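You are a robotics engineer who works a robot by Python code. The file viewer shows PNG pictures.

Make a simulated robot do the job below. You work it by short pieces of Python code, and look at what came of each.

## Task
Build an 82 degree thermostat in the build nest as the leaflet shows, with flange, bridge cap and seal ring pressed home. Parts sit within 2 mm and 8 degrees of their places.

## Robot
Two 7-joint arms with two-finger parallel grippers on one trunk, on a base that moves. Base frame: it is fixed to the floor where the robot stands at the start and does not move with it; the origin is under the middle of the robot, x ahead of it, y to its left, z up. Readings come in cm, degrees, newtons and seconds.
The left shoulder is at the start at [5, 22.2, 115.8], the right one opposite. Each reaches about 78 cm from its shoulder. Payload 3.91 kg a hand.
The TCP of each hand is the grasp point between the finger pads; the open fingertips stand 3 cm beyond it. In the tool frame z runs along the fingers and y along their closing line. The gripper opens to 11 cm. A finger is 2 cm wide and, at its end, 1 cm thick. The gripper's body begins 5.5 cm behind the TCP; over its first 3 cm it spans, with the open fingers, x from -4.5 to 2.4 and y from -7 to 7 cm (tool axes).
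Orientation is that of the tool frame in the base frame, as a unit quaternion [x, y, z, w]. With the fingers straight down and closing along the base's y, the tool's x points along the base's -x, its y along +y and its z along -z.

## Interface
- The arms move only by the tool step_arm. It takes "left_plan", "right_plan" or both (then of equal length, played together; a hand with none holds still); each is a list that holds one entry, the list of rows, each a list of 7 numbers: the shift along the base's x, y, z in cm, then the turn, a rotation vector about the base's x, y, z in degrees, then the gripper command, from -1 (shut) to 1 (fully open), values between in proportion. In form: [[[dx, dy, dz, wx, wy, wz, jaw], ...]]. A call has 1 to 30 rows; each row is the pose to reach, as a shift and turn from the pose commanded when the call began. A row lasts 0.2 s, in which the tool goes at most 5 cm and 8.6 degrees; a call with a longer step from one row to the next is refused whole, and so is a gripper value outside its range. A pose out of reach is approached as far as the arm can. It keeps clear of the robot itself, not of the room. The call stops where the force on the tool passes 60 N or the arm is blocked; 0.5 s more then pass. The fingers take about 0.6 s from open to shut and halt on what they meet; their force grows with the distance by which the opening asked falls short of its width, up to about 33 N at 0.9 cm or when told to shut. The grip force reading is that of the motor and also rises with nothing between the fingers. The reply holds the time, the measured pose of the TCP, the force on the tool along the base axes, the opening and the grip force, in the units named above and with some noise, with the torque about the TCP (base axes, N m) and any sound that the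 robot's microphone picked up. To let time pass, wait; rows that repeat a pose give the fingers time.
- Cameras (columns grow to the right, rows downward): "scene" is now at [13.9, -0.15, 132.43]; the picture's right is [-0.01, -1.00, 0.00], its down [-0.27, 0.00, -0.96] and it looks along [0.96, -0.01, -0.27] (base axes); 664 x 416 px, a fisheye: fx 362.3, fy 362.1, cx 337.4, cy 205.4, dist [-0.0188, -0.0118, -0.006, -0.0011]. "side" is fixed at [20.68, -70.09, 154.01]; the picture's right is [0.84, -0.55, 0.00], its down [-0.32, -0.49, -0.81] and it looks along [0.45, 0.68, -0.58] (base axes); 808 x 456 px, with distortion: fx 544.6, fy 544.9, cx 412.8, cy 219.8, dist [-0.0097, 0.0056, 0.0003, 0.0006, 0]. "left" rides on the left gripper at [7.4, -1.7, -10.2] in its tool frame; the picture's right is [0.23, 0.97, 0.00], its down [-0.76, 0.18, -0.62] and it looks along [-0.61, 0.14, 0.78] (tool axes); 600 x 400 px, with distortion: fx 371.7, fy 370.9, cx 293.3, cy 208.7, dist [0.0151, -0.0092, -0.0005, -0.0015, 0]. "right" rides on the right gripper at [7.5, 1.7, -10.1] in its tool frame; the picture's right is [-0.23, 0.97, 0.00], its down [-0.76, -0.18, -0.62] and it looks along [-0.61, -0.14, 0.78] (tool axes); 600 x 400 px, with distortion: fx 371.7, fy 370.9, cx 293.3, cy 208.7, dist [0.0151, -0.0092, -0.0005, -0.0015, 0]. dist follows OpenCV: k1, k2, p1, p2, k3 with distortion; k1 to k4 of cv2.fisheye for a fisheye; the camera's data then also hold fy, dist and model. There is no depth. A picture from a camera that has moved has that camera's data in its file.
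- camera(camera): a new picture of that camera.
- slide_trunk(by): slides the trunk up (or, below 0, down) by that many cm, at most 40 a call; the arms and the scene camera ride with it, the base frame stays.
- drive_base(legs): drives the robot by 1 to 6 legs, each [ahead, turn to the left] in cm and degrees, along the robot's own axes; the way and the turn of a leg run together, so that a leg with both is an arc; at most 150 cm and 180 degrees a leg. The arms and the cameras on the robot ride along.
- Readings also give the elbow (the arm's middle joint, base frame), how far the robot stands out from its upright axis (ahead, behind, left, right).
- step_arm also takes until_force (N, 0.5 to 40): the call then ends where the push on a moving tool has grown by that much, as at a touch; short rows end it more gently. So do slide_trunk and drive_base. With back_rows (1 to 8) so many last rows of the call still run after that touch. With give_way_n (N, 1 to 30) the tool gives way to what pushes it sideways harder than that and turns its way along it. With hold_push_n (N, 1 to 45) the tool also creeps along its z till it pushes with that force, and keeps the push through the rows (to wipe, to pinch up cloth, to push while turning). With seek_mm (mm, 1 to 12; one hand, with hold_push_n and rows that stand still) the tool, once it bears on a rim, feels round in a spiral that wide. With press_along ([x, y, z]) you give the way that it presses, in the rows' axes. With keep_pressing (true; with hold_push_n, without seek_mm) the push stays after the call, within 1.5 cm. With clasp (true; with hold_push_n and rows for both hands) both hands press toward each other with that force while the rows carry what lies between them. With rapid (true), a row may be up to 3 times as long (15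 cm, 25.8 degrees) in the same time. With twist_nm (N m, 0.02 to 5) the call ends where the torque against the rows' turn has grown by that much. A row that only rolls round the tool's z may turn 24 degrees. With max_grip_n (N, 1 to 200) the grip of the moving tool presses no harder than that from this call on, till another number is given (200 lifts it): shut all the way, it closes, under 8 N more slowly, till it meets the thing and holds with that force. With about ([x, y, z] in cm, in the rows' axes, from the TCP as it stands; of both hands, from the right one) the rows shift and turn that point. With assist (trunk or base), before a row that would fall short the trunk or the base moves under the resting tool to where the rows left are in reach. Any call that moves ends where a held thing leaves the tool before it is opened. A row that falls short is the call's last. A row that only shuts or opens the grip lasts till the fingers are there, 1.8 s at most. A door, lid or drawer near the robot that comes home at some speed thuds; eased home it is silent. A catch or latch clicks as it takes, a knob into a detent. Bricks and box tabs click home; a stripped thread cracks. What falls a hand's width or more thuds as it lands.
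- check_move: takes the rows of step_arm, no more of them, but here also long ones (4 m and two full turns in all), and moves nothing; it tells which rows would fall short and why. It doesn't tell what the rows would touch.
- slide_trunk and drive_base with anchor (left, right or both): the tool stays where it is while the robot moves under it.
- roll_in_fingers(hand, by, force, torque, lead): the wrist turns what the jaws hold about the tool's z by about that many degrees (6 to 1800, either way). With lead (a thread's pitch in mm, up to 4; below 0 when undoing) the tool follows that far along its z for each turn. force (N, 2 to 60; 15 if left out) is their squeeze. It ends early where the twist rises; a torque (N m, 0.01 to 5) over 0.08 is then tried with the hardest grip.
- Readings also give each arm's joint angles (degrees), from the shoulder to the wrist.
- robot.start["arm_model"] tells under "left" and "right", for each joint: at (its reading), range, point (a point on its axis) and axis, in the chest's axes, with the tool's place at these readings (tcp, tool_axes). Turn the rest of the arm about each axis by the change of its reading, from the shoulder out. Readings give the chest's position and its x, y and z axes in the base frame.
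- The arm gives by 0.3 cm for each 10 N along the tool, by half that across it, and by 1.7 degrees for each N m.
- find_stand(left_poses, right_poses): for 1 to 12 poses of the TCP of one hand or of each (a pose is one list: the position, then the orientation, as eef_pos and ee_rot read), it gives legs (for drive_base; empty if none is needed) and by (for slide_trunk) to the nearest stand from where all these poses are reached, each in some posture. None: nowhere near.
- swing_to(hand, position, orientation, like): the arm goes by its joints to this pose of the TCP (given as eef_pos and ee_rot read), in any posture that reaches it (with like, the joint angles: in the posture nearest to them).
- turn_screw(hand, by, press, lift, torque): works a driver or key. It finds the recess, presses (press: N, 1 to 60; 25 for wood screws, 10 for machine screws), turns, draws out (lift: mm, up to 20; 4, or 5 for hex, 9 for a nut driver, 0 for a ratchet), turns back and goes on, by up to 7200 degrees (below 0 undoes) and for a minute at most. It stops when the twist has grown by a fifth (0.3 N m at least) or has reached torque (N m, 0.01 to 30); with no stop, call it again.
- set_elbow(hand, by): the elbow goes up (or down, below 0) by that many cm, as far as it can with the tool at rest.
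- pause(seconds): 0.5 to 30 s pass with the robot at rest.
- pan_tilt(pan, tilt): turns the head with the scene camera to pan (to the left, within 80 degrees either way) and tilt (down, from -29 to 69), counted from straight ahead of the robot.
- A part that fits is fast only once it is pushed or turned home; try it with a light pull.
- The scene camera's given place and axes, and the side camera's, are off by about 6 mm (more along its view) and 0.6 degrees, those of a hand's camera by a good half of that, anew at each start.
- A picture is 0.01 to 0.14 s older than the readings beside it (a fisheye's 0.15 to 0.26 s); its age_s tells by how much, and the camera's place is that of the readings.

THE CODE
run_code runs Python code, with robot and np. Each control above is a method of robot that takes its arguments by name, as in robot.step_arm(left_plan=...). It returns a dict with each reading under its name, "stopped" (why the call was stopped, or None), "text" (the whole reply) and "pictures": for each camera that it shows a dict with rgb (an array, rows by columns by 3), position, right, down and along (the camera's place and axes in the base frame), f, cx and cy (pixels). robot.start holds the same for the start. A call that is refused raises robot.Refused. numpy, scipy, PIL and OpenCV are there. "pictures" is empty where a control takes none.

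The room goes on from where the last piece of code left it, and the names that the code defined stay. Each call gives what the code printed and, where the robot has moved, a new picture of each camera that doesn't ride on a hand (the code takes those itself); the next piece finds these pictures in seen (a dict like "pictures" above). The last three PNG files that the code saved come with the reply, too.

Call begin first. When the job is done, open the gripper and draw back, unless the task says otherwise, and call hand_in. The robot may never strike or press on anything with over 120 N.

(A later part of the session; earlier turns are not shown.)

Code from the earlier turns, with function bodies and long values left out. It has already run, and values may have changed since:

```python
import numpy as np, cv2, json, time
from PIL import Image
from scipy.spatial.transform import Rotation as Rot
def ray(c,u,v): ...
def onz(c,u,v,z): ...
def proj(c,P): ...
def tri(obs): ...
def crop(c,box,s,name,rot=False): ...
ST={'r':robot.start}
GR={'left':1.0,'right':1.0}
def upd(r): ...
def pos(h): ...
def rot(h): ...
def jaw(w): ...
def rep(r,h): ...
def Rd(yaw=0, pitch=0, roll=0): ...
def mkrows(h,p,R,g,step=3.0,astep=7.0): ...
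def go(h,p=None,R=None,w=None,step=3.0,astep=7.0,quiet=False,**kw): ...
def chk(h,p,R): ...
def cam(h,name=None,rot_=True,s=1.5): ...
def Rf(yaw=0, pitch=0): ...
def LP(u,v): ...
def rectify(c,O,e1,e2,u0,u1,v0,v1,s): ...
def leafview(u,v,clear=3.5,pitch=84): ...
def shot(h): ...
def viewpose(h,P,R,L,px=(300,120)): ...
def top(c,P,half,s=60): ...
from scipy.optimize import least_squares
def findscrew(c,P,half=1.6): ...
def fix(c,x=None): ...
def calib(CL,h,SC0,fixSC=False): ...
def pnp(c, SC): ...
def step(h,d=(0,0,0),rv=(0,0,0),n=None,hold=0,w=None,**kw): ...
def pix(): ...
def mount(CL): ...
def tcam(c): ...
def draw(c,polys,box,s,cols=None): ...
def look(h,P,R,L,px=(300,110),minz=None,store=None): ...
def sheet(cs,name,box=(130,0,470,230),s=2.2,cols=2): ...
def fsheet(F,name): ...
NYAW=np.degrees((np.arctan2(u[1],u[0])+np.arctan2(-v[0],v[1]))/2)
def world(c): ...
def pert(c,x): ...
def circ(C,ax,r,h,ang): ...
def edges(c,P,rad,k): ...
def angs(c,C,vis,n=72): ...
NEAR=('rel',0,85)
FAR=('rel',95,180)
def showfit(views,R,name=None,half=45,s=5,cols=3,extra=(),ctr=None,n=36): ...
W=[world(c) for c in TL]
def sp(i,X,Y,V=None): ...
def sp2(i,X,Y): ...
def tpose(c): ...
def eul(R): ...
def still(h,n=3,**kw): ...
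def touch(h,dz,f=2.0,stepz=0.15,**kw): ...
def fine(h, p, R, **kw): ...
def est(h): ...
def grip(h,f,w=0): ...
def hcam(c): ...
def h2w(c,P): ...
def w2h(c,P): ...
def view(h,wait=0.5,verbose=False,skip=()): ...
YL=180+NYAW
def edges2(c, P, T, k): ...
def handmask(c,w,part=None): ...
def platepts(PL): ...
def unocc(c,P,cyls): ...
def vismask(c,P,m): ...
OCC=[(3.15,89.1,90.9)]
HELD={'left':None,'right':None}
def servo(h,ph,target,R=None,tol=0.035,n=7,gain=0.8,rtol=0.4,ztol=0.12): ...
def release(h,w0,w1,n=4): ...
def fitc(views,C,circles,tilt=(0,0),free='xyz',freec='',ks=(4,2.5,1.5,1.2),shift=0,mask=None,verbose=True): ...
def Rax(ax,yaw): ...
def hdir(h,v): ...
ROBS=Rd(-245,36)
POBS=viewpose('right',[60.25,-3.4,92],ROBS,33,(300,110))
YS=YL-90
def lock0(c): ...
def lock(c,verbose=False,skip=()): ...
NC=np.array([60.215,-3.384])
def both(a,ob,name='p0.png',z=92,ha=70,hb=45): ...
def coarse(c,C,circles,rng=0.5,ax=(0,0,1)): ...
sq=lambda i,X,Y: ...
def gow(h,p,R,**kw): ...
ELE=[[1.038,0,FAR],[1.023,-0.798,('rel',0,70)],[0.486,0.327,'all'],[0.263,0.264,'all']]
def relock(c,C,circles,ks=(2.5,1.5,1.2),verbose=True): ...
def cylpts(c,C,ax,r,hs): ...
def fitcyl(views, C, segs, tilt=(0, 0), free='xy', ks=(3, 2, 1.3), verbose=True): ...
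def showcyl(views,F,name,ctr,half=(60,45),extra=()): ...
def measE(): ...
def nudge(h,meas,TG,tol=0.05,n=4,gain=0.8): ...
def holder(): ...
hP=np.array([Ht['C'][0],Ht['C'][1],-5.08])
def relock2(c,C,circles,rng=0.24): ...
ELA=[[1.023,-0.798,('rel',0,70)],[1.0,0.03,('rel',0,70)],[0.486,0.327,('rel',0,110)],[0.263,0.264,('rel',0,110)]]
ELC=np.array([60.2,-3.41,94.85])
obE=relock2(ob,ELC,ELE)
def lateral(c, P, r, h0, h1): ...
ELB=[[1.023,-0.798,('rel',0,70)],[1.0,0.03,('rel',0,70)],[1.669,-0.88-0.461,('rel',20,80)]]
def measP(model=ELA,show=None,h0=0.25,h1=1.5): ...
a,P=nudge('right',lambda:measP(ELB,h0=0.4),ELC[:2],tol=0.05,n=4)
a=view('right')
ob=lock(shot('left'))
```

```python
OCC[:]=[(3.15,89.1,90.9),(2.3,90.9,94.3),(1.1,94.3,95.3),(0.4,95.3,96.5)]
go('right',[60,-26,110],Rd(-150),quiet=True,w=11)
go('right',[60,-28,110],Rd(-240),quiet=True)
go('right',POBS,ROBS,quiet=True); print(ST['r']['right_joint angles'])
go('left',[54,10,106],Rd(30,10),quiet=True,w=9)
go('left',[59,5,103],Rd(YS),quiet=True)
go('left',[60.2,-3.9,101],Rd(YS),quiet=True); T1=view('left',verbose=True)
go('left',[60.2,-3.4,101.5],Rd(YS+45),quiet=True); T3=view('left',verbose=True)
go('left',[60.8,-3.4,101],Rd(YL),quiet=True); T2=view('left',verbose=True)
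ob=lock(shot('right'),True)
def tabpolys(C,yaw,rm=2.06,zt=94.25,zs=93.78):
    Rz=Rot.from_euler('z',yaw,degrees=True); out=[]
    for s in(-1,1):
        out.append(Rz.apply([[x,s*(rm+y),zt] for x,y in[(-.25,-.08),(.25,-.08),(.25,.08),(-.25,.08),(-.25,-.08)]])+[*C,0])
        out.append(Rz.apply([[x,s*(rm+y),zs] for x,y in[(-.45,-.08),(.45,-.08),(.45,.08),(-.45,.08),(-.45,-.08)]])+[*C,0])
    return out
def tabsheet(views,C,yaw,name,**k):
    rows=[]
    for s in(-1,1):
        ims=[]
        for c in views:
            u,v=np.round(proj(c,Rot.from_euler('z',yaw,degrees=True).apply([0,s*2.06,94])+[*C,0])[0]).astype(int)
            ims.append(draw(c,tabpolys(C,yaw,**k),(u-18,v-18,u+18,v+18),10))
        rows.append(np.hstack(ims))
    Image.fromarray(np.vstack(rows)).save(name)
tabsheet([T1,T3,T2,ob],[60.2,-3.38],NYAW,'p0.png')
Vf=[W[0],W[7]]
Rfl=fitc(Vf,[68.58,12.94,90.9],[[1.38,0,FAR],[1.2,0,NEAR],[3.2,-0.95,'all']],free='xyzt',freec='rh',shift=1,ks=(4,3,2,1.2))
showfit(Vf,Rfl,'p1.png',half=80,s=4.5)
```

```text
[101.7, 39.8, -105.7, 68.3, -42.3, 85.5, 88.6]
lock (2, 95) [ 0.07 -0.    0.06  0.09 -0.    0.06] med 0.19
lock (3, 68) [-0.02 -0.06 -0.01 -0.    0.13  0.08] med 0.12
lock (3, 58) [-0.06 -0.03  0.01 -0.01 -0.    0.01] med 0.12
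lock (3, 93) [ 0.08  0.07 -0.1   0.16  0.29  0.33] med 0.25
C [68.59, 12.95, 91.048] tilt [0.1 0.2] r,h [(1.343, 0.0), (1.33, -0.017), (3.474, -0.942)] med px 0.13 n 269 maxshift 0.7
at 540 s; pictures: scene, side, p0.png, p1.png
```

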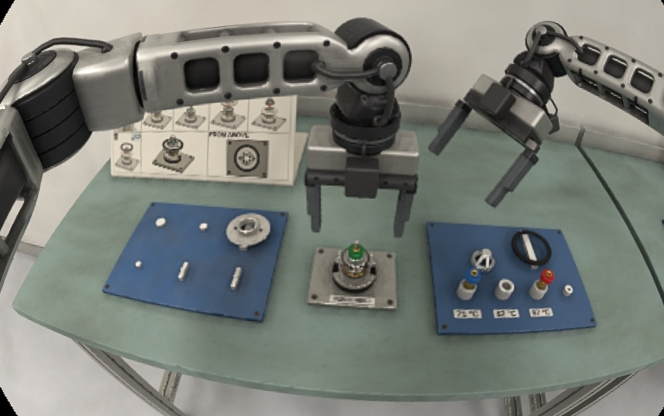

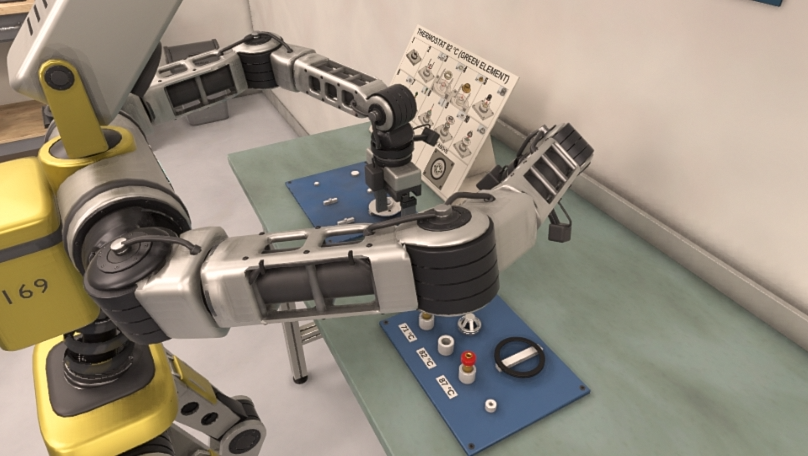

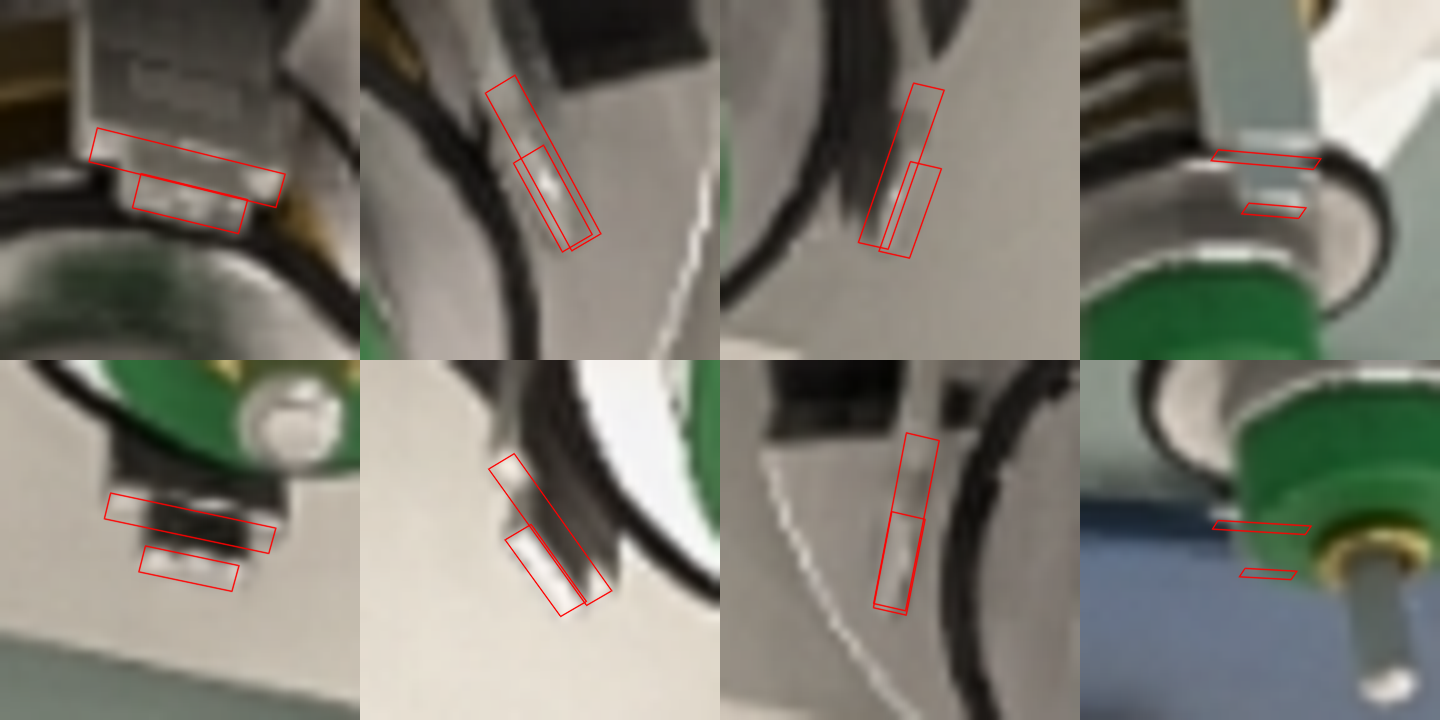

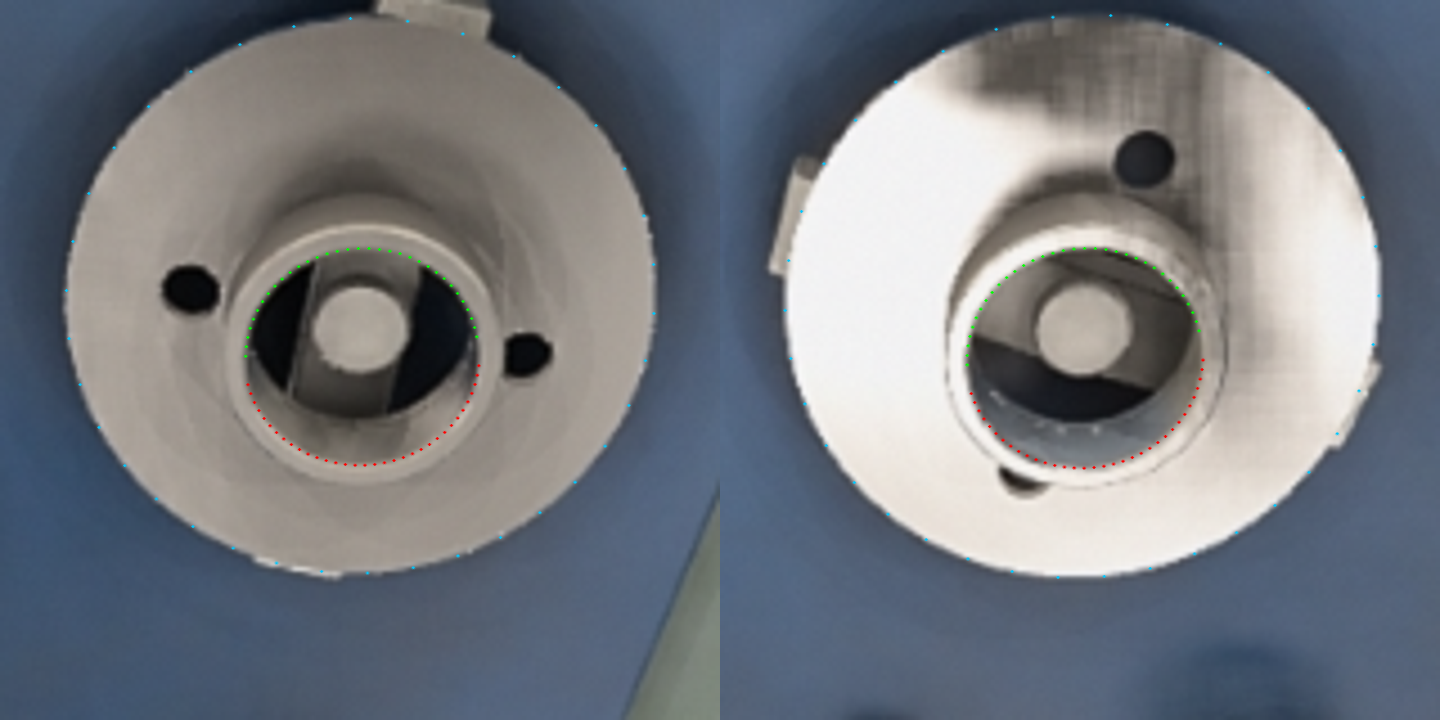

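```python
FYAW=NYAW+1.22; FC=np.array([60.2,-3.368])
tabsheet([T1,T3,T2,ob],FC,FYAW,'p0.png',rm=2.04,zt=94.2,zs=93.68)
FL=[[1.335,0,'all'],[3.474,-0.942,'all']]
def holes(c,C,yaw0,which=(-1,1),r=0.33,ax=(0,0,1)):
    out={}
    for s in which:
        P=np.array(C)+Rot.from_euler('z',yaw0,degrees=True).apply([0,s*2.06,-0.942])
        ci=[[r,0,'all']]
        F=fitc([c],coarse(c,P,ci,0.32),ci,free='xy',freec='r',ks=(1.5,1.2),verbose=False); v=(F['C']-C)[:2]*s
        out[s]=(np.degrees(np.arctan2(-v[0],v[1])),np.linalg.norm(v),F['circles'][0][0],F['med'],F['C'])
        print('  hole',s,'yaw %.2f R %.3f r %.3f med %.2f'%out[s][:4])
    return out
go('left',[66,6,102],Rd(YL),quiet=True)
go('left',[68.6,12.95,96.5],Rd(YL),quiet=True,w=9); a1,p,R=est('left')
F1=fitc([a1],coarse(a1,Rfl['C'],FL,0.3),FL,free='xy',ks=(1.5,1.2)); h1=holes(a1,F1['C'],NYAW-2)
go('left',[68.6,12.95,96.5],Rd(YS),quiet=True,w=9); a2,p,R=est('left')
F2=fitc([a2],coarse(a2,Rfl['C'],FL,0.3),FL,free='xy',ks=(1.5,1.2)); h2=holes(a2,F2['C'],NYAW-2,(-1,))
Rfl=fitc([W[0],W[7],a1,a2],Rfl['C'],FL,free='xyzt',freec='rh',shift=1,ks=(3,2,1.2))
Image.fromarray(np.hstack([showfit([a],F,None,half=90,s=4,extra=[circ(v[4],[0,0,1],v[2],0,np.arange(0,360,30))[0] for v in h.values()]) for a,F,h in((a1,F1,h1),(a2,F2,h2))])).save('p1.png')
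```

```text
C [68.598, 12.996, 91.048] tilt [0. 0.] r,h [(1.335, 0.0), (3.474, -0.942)] med px 0.36 n 141 maxshift 0.0
  hole -1 yaw -2.74 R 2.033 r 0.293 med 0.19
  hole 1 yaw -5.46 R 2.021 r 0.329 med 0.26
C [68.481, 13.001, 91.048] tilt [0. 0.] r,h [(1.335, 0.0), (3.474, -0.942)] med px 0.17 n 124 maxshift 0.0
  hole -1 yaw -4.73 R 2.046 r 0.342 med 0.18
C [68.539, 12.984, 90.988] tilt [0.2 0.1] r,h [(1.34, 0.0), (3.484, -0.964)] med px 0.18 n 545 maxshift 1.2
at 547 s; pictures: scene, side, p0.png, p1.png
```

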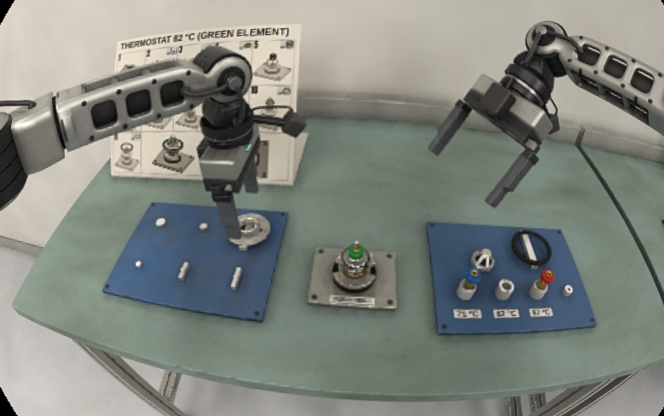

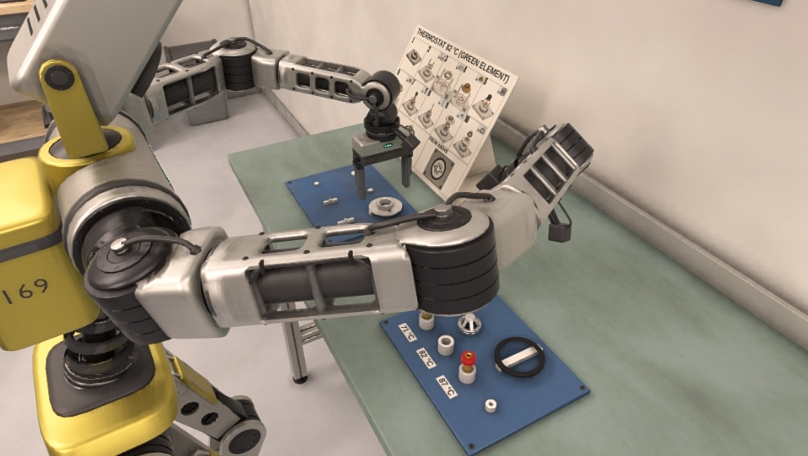

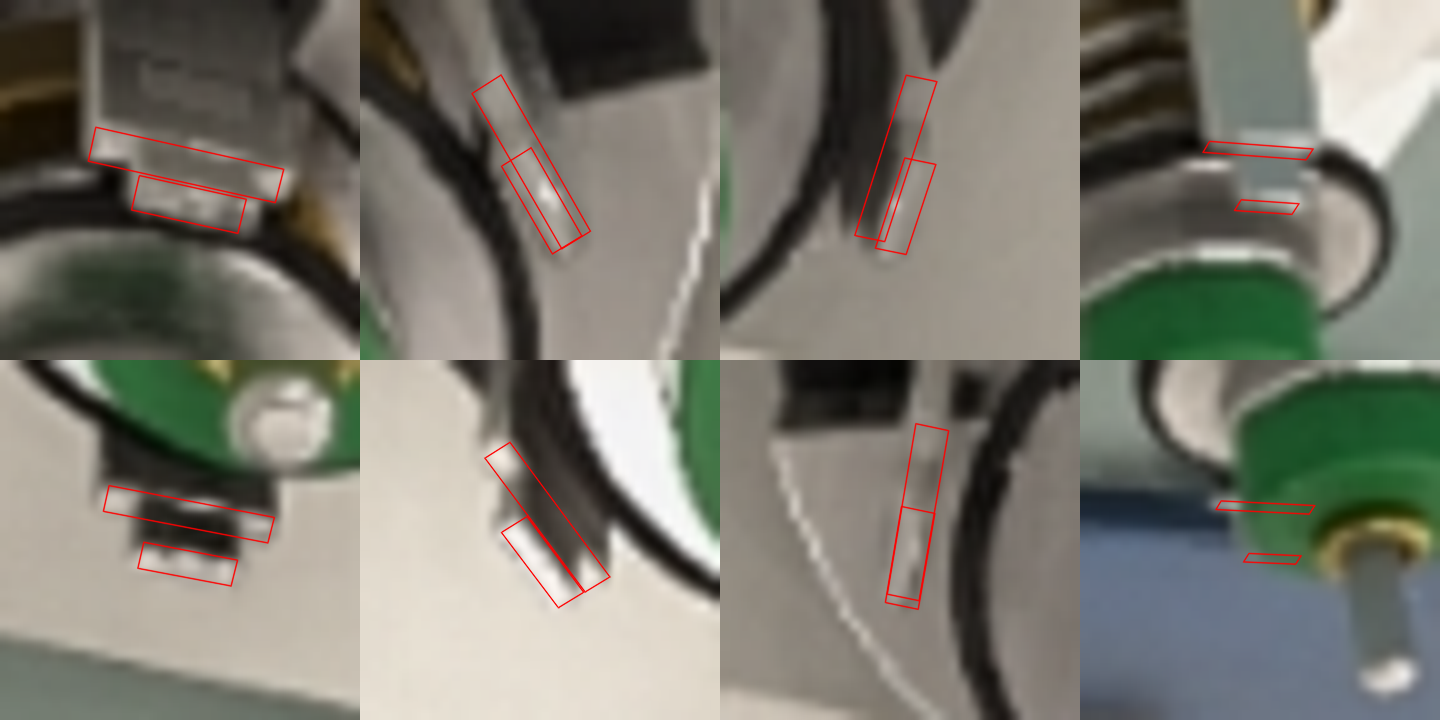

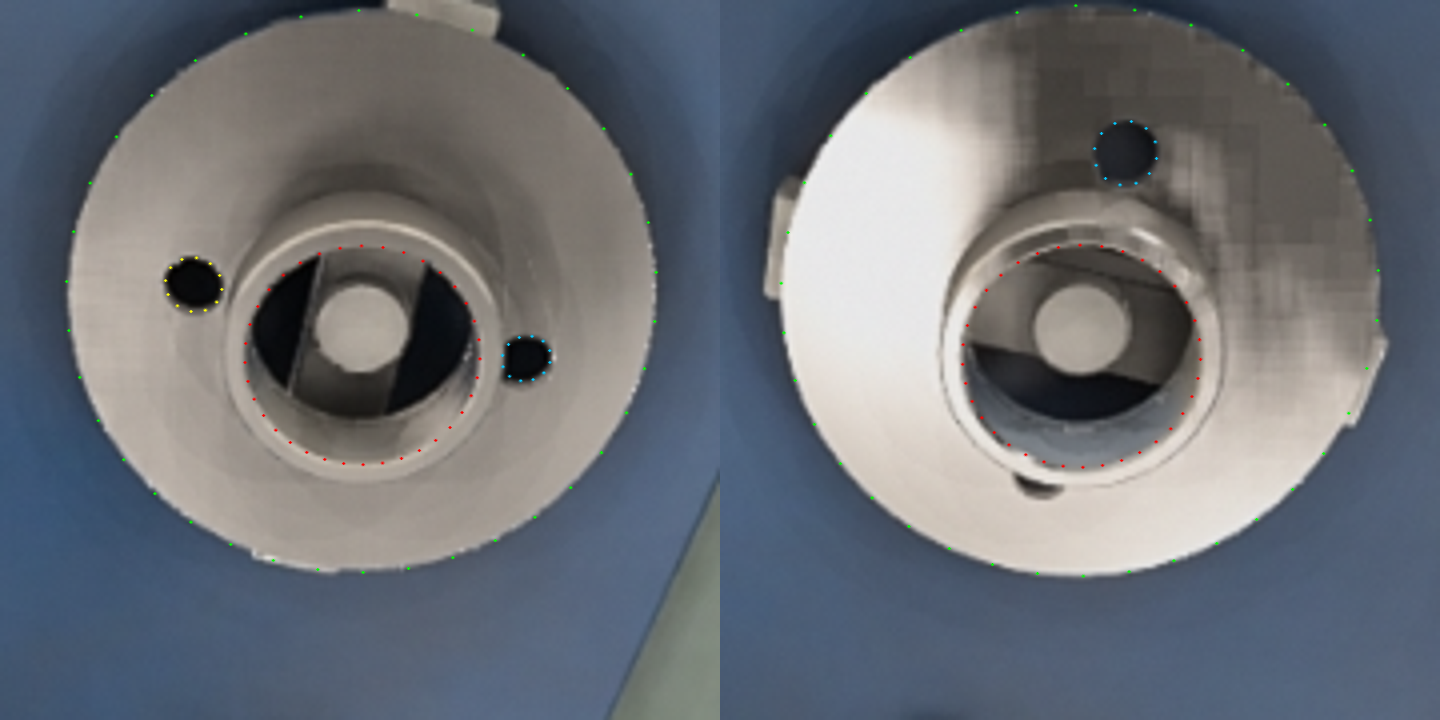

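```python
FL=[[1.34,0,'all'],[3.484,-0.96,('abs',(-45,45),(135,225))]]
def flg(z):
    a,p,R=est('left'); t=hcam(a); H=fitc([t],coarse(t,[0,0,z-p[2]],FL,0.3),FL,free='xy',ks=(1.5,1.2)); return a,t,H,p
a,t,H,p=flg(90.99)
step('left',hdir('left',H['C']-[0,0.02,-2.7]),n=4,w=4.4,hold=2)
a,t,H,p=flg(90.99)
step('left',hdir('left',[*((H['C'][:2]-[0,0.02])*0.8),0]),n=1,hold=1)
r=touch('left',1.2,f=1.8,stepz=0.06)
a,t,H,p=flg(90.99); print(p)
step('left',(0,0,0.05),n=1,hold=1)
grip('left',25)
a0,t,H,p0=flg(90.99); print(p0,eul(tpose(a0)[1]))
step('left',(0,0,1.5),n=5); r=step('left',(0,0,7.5)); rep(r,'left')
upd(robot.pause(seconds=0.5)); a=shot('left'); t=hcam(a)
H=fitc([t],H['C'],FL,free='xy',ks=(2,1.5,1.2)); H2=fitc([t],H['C'],FL,free='xyzt',ks=(1.5,1.2))
hh=holes(t,H2['C'],90,(1,))
showfit([t],H2,'p0.png',half=110,s=4,extra=[circ(v[4],[0,0,1],v[2],0,np.arange(0,360,30))[0] for v in hh.values()])
```

```text
C [-0.057, -0.102, -5.37] tilt [0. 0.] r,h [(1.34, 0.0), (3.484, -0.96)] med px 0.19 n 96 maxshift 0.0
C [-0.005, -0.0, -2.753] tilt [0. 0.] r,h [(1.34, 0.0), (3.484, -0.96)] med px 0.22 n 77 maxshift 0.0
left p [68.63 12.94 92.81] rv [ 0.  -0.2 85.2] F [0.1, -0.1, 0.0] M [0.0, 0.01, -0.01] w 4.46 g 0.1 stop stopped in row 17 (left hand): the force on the tool changed by as much as was asked; the commanded pose now lies on the row's line, as far along as the tool got
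C [0.042, 0.159, -1.825] tilt [0. 0.] r,h [(1.34, 0.0), (3.484, -0.96)] med px 0.18 n 84 maxshift 0.0
[68.66 12.98 92.81]
left p [68.61 12.91 92.85] rv [ 0.  -0.2 85.2] F [-0.2, -0.4, 0.1] M [0.03, -0.01, 0.04] w 3.17 g 23.1 stop None
C [0.06, -0.006, -1.83] tilt [0. 0.] r,h [(1.34, 0.0), (3.484, -0.96)] med px 0.17 n 86 maxshift 0.0
[68.61 12.9  92.82] [-0.11 -0.15 85.18]
left p [ 68.54  12.96 101.96] rv [ 0.  -0.2 85.2] F [-0.9, 0.3, -0.7] M [0.0, 0.0, 0.0] w 3.17 g 23.5 stop None
C [0.041, -0.012, -1.83] tilt [0. 0.] r,h [(1.34, 0.0), (3.484, -0.96)] med px 0.23 n 85 maxshift 0.0
C [0.033, -0.015, -1.819] tilt [ 0.1 -0.2] r,h [(1.34, 0.0), (3.484, -0.96)] med px 0.21 n 88 maxshift 0.0
  hole 1 yaw 89.69 R 2.067 r 0.324 med 0.22
at 560 s; pictures: scene, side, p0.png
```

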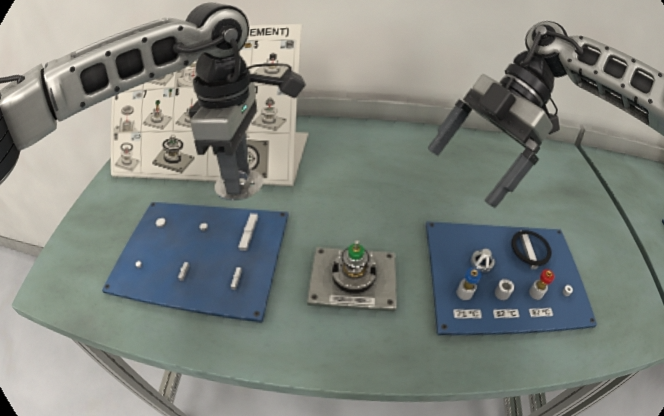

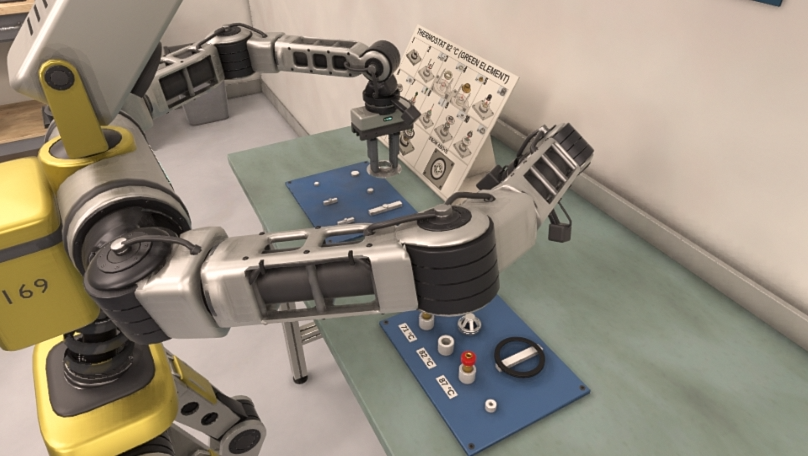

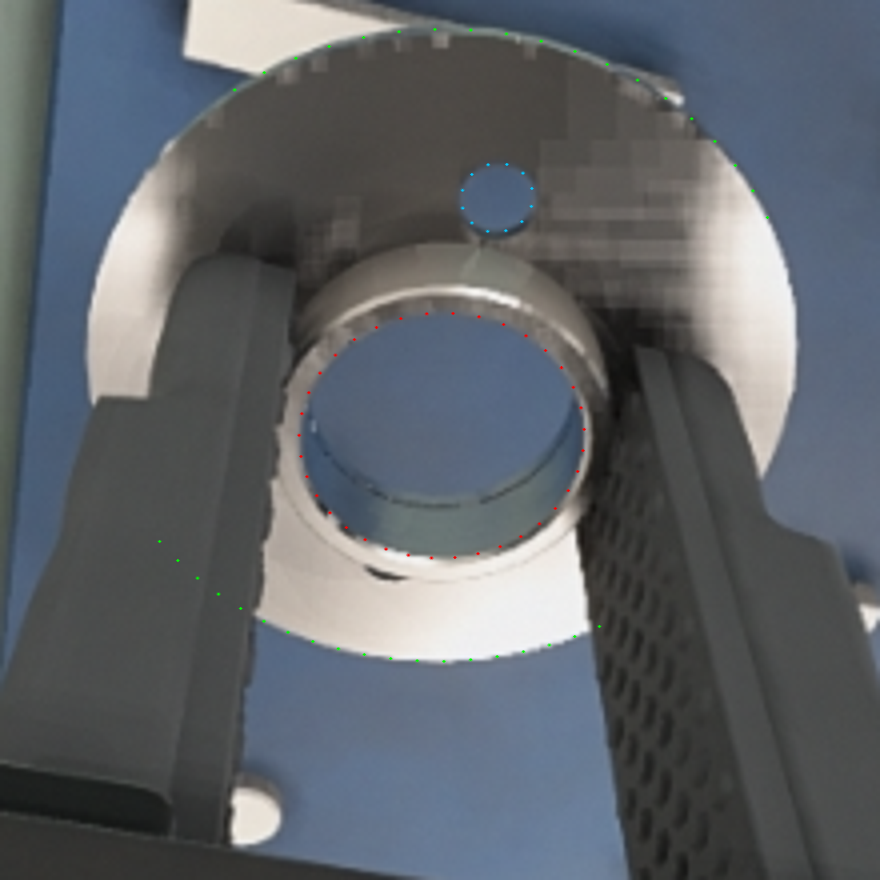

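```python
hF=np.array([0.04,-0.013,-1.83]); HELD['left']=(3.55,2.7,3.1); YF=FYAW+90.3
go('left',[62,3,102],Rd(YF),quiet=True)
go('left',[60.2,-3.4,101],Rd(YF))
a=servo('left',hF,[*FC,98.6],Rd(YF),n=3,tol=0.08,rtol=0.25)
ob=lock(shot('right'),True)
Ct=h2w(a,hF); print(Ct)
FM=[[1.34,0,'all',(0,)],[3.484,-0.96,('rel',0,60),(0,)],[3.484,-0.96,('rel',160,180),(0,)],[3.49,-1.1,('rel',0,85),(1,)]]
Rr=dict(C=Ct,ax=np.array([0,0,1.]),circles=[[3.49,-0.96,('rel',0,120)],[3.49,-1.15,('rel',0,90)],[1.34,0,'all']])
Image.fromarray(np.hstack([showfit([a],Rr,None,half=120,s=3,n=24),showfit([ob],Rr,None,half=60,s=6,n=12,ctr=Ct-[0,0,2])])).save('p0.png')
```

```text
left p [ 60.2   -3.59 100.93] rv [-0.2  0.1 86.4] F [-0.5, -0.1, -0.7] M [0.03, -0.03, 0.0] w 3.17 g 22.9 stop None
  0 (0, 40) err [-0.091, 0.014, -0.58] rv [-0.11  0.29  0.31] tcp [ 60.27  -3.42 101.01]
  1 (0, 41) err [-0.018, 0.086, -0.082] rv [-0.06 -0.29 -0.19] tcp [ 60.21  -3.5  100.51]
  2 (0, 33) err [-0.002, 0.085, -0.096] rv [ 0.06  0.25 -0.19] tcp [ 60.18  -3.49 100.53]
lock (3, 85) [ 0.09  0.05 -0.09  0.16  0.27  0.36] med 0.21
[60.2  -3.45 98.7 ]
at 565 s; pictures: scene, side, p0.png
```

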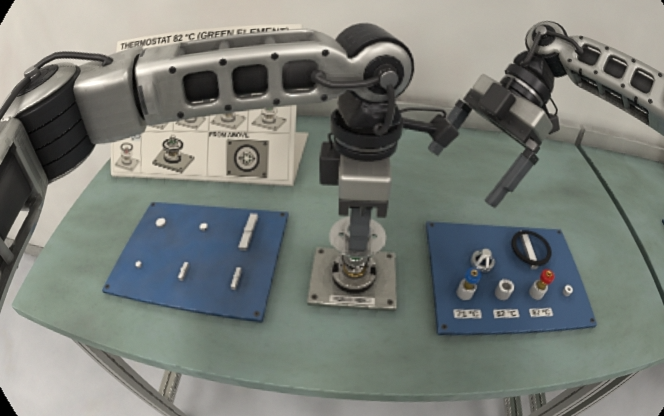

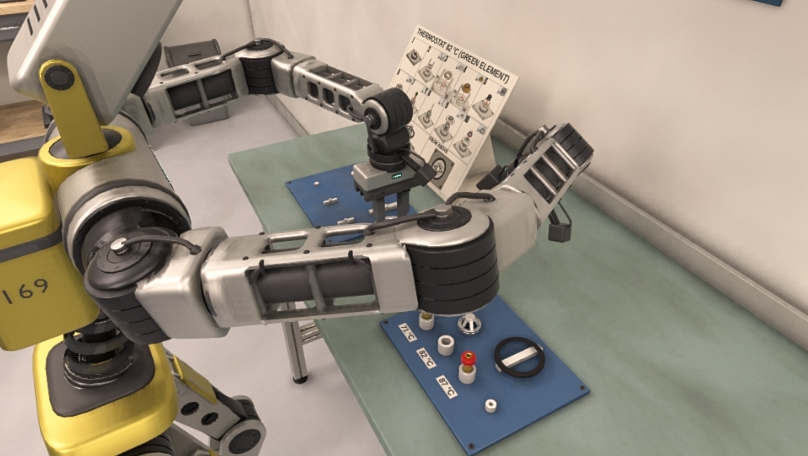

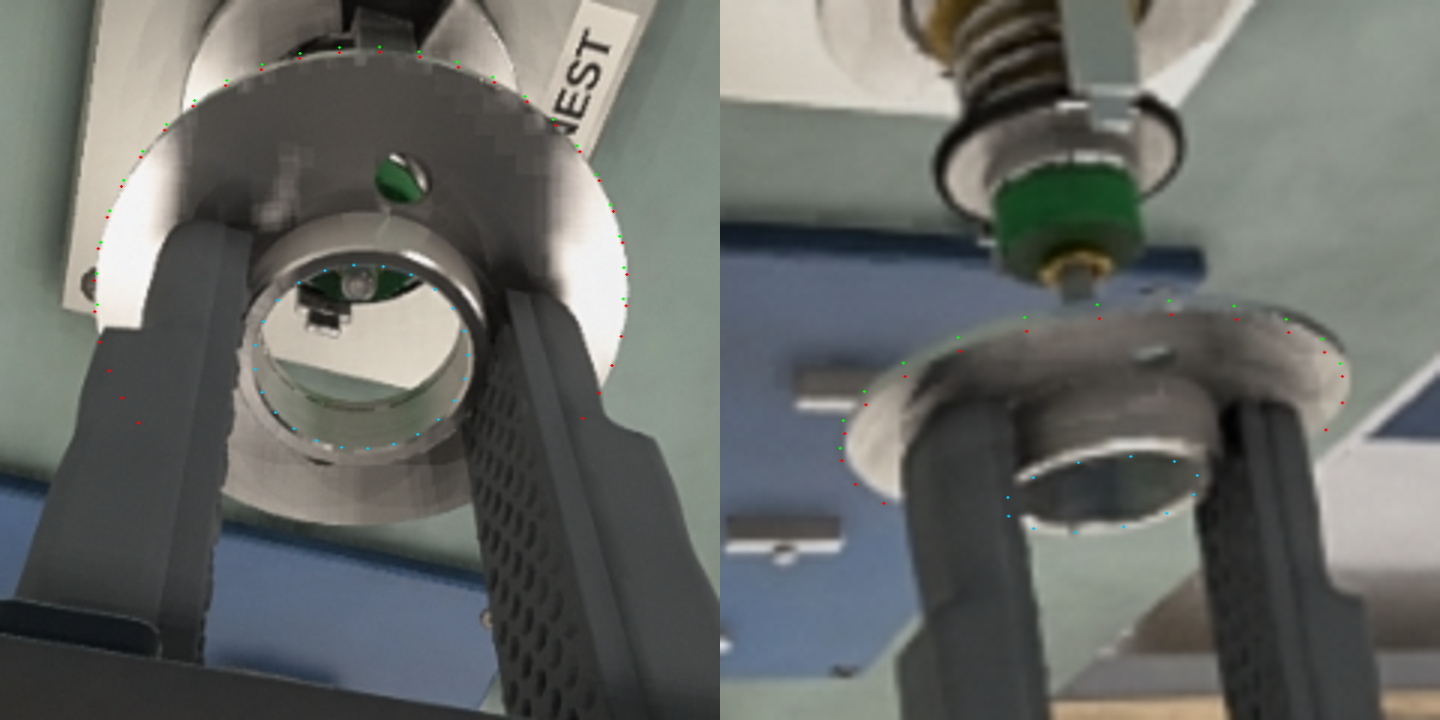

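```python
hF=np.array([0.06,-0.008,-1.88])
r=step('left',(0,0.08,-2.1),n=6,until_force=2.5); rep(r,'left')
a=servo('left',hF,[*FC,96.55],Rd(YF),n=4,tol=0.06,rtol=0.4)
r=step('left',(0,0,-0.9),n=9,until_force=2); rep(r,'left')
a=view('left',verbose=True); ob=lock(shot('right')); Ct=h2w(a,hF); print(Ct,eul(tpose(a)[1]))
def fview(a,ob,name='p0.png'):
    Ct=h2w(a,hF)
    Rr=dict(C=ELC,ax=np.array([0,0,1.]),circles=[[1.038,0,FAR],[0.486,0.327,'all']])
    tp=tabpolys(FC,FYAW,rm=2.04,zt=94.2,zs=93.68)
    Image.fromarray(np.hstack([showfit([a],Rr,None,half=60,s=6,n=18,extra=[tp[0]],ctr=ELC+[0,-0.4,0]),showfit([ob],dict(Rr,circles=[]),None,half=50,s=7.2,n=12,ctr=[*NC,94])[::-1,::-1]])).save(name)
fview(a,ob)
```

```text
left p [60.06 -3.23 98.56] rv [-0.3 -0.  86.8] F [0.6, 0.0, -1.6] M [0.01, 0.01, 0.02] w 3.17 g 23.1 stop None
  0 (0, 39) err [0.129, -0.124, -0.06] rv [-0.04  0.24 -0.15] tcp [60.05 -3.3  98.49]
  1 (0, 38) err [0.002, -0.008, -0.036] rv [-0.08  0.35 -0.22] tcp [60.18 -3.42 98.47]
left p [60.31 -3.52 97.61] rv [-0.2 -0.2 86.8] F [0.9, 0.2, -0.9] M [0.01, 0.01, 0.03] w 3.17 g 22.6 stop None
lock (1, 33) [-0.05 -0.05 -0.08 -0.07  0.08  0.03] med 0.25
[60.26 -3.52 95.66] [-0.19  0.06 86.94]
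at 571 s; pictures: scene, side, p0.png
```

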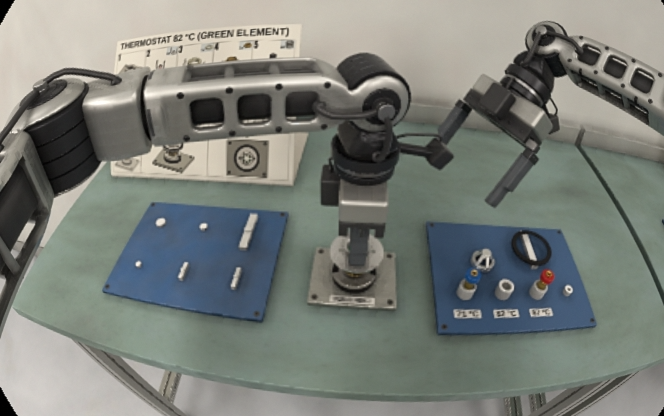

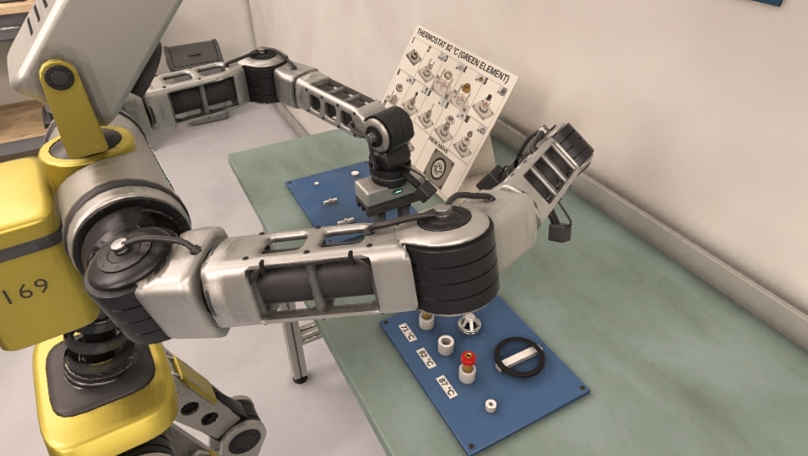

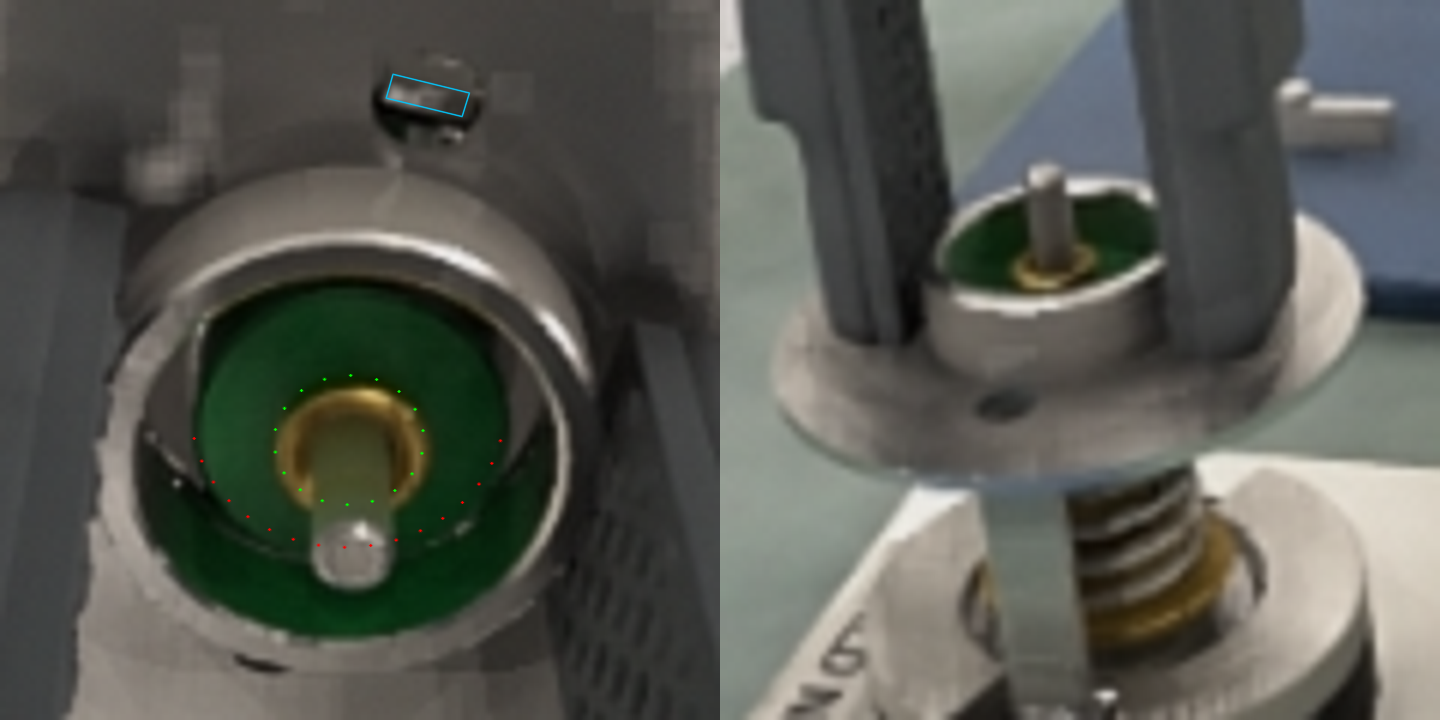

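```python
r=step('left',(-0.04,0.12,-0.12),n=2,hold=1)
a=servo('left',hF,[*FC],Rd(YF),n=6,tol=0.045,rtol=0.5,gain=0.7); print(h2w(a,hF))
r=touch('left',0.9,f=2.5,stepz=0.04)
a=view('left',verbose=True); ob=lock(shot('right')); print(h2w(a,hF)-[*FC,0],eul(tpose(a)[1])); rep(ST['r'],'left')
fview(a,ob)
```

```text
0 (0, 38) err [-0.005, -0.151, 0.0] rv [-0.19  0.29 -0.2 ] tcp [60.18 -3.28 97.34]
  1 (1, 34) err [-0.01, 0.114, 0.0] rv [ 0.1   0.14 -0.14] tcp [60.19 -3.54 97.32]
  2 (0, 38) err [-0.019, -0.155, 0.0] rv [-0.18  0.26 -0.18] tcp [60.2  -3.28 97.41]
  3 (1, 35) err [0.0, 0.118, 0.0] rv [ 0.03  0.29 -0.15] tcp [60.18 -3.54 97.39]
  4 (1, 35) err [-0.009, 0.106, 0.0] rv [ 0.03  0.3  -0.19] tcp [60.19 -3.53 97.39]
  5 (0, 38) err [0.083, -0.173, 0.0] rv [-0.06  0.39 -0.18] tcp [60.09 -3.26 97.35]
[60.12 -3.2  95.47]
left p [60.13 -3.36 96.84] rv [-0.4 -0.1 86.9] F [0.2, 0.5, -0.3] M [0.0, 0.01, -0.03] w 3.17 g 22.6 stop stopped in row 21 (left hand): the force on the tool changed by as much as was asked; the commanded pose now lies on the row's line, as far along as the tool got
lock (1, 35) [ 0.06 -0.07  0.   -0.06 -0.04 -0.03] med 0.24
[-0.   -0.01 94.85] [-0.26  0.02 86.94]
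left p [60.13 -3.36 96.84] rv [-0.4 -0.1 86.9] F [-0.7, -0.3, 0.5] M [0.03, 0.01, 0.04] w 3.17 g 22.6 stop None
at 582 s; pictures: scene, side, p0.png
```

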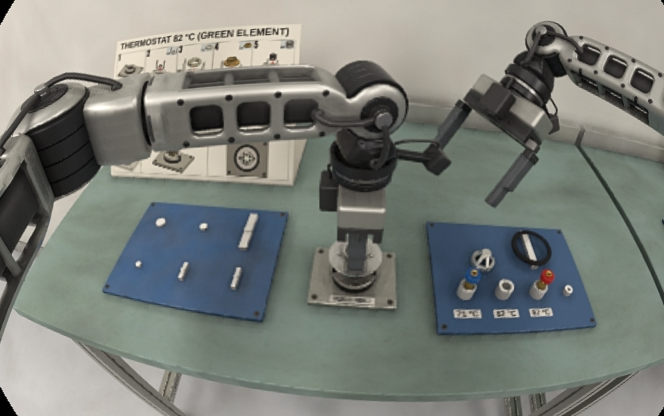

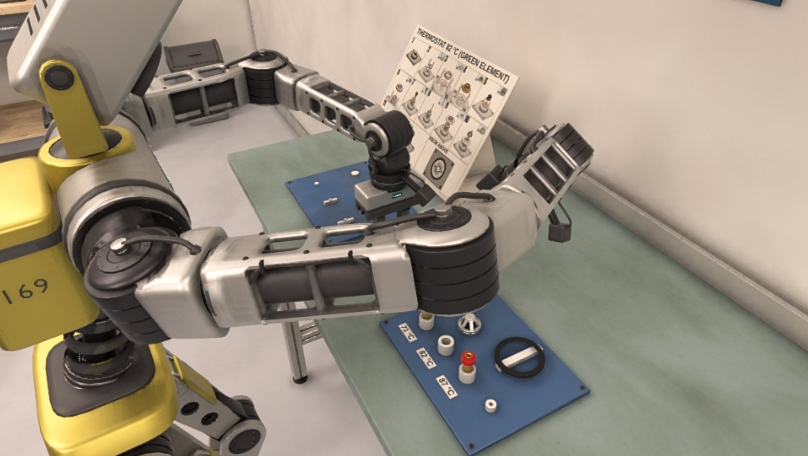

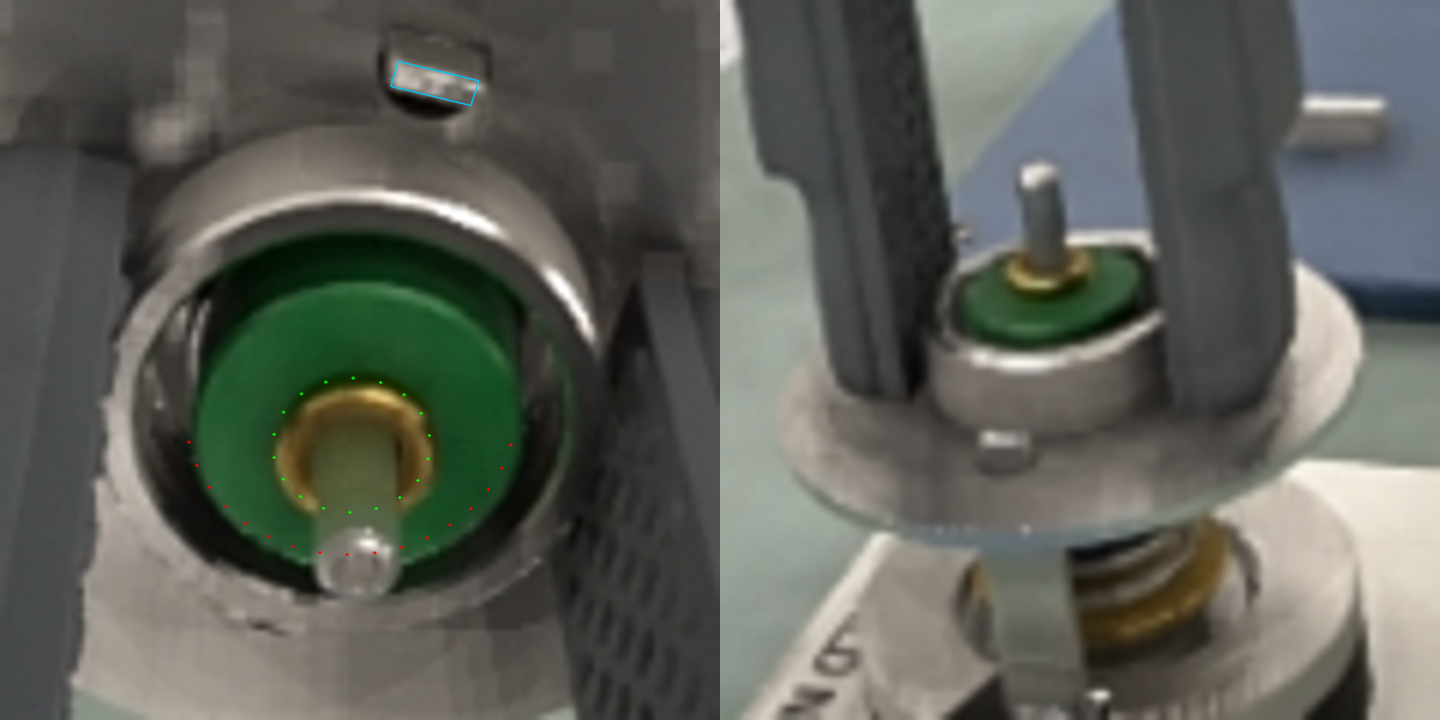

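```python
def press(h,f,n=8,**kw):
    rows=[[0,0,0,0,0,0,GR[h]]]*n
    r=upd(robot.step_arm(**{h+'_plan':[rows]},hold_push_n=f,**kw))
    extra={k:v for k,v in r.items() if k not in robot.start and k!='pictures'}
    rep(r,h); print('   ',extra); return r
for f in(15,28):
    r=press('left',f,10,keep_pressing=True)
    a=lock(shot('left')); print(f,h2w(a,hF)-[*FC,0],eul(tpose(a)[1]))
    if r['stopped']: break
print(r['text'])
ob=lock(shot('right')); fview(a,ob)
```

```text
left p [60.15 -3.37 96.84] rv [-0.4 -0.1 86.8] F [-0.7, 1.7, 14.7] M [0.1, 0.09, 0.02] w 3.17 g 22.3 stop None
    {'left_mean force': [0.35, 1.32, 13.48], 'left_still pressing with': 15, 'right_mean force': [0.0, 0.01, 0.14], "left joints allow a turn about the tool's z of": [150.0, -190.0], 'heard': 'snap'}
15 [ 0.02 -0.01 94.85] [-0.32  0.06 86.94]
left p [60.15 -3.38 96.83] rv [-0.4  0.1 86.8] F [-2.3, 3.9, 27.2] M [0.15, 0.29, -0.04] w 3.17 g 23.2 stop None
    {'left_mean force': [-1.48, 3.4, 25.84], 'left_still pressing with': 28, 'right_mean force': [0.12, -0.16, 0.0], "left joints allow a turn about the tool's z of": [150.0, -190.0]}
28 [ 0.03 -0.03 94.84] [-0.24  0.12 86.87]
clock: 586.9
left_eef_pos: [60.15, -3.38, 96.83]
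left_ee_rot: [-0.687, 0.726, -0.003, 0.002]
left_force: [-2.3, 3.9, 27.2]
left_mean force: [-1.48, 3.4, 25.84]
left_still pressing with: 28
left_moment: [0.15, 0.29, -0.04]
left_gripper_width: 3.17
left_grip_force: 23.2
left_joint angles: [90.7, 7.0, -95.0, 82.1, -88.9, 85.1, -18.0]
left_elbow: [50.86, 23.64, 118.05]
right_eef_pos: [66.48, -18.41, 105.23]
right_ee_rot: [0.803, -0.509, -0.259, -0.168]
right_force: [0.8, -0.1, 0.4]
right_mean force: [0.12, -0.16, 0.0]
right_moment: [0.03, 0.01, 0.01]
right_gripper_width: 10.98
right_grip_force: 0.1
right_joint angles: [102.4, 39.7, -107.1, 68.4, -41.5, 85.0, 88.3]
right_elbow: [44.68, -39.71, 122.43]
left joints allow a turn about the tool's z of: [150.0, -190.0]
trunk travel left (down, up): [-42.1, 6.2]
robot x, y, heading: [16.15, -0.27, -0.1]
stands out: [60.1, 29.3, 29.7, 46.4]
chest position: [15.99, -0.01, 117.74]
chest axes: [[1.0, -0.0019, 0.0021], [0.0019, 1.0, -0.0005], [-0.0021, 0.0005, 1.0]]
head pan, tilt: [0.0, 42.0]
at 587 s; pictures: scene, side, p0.png
```

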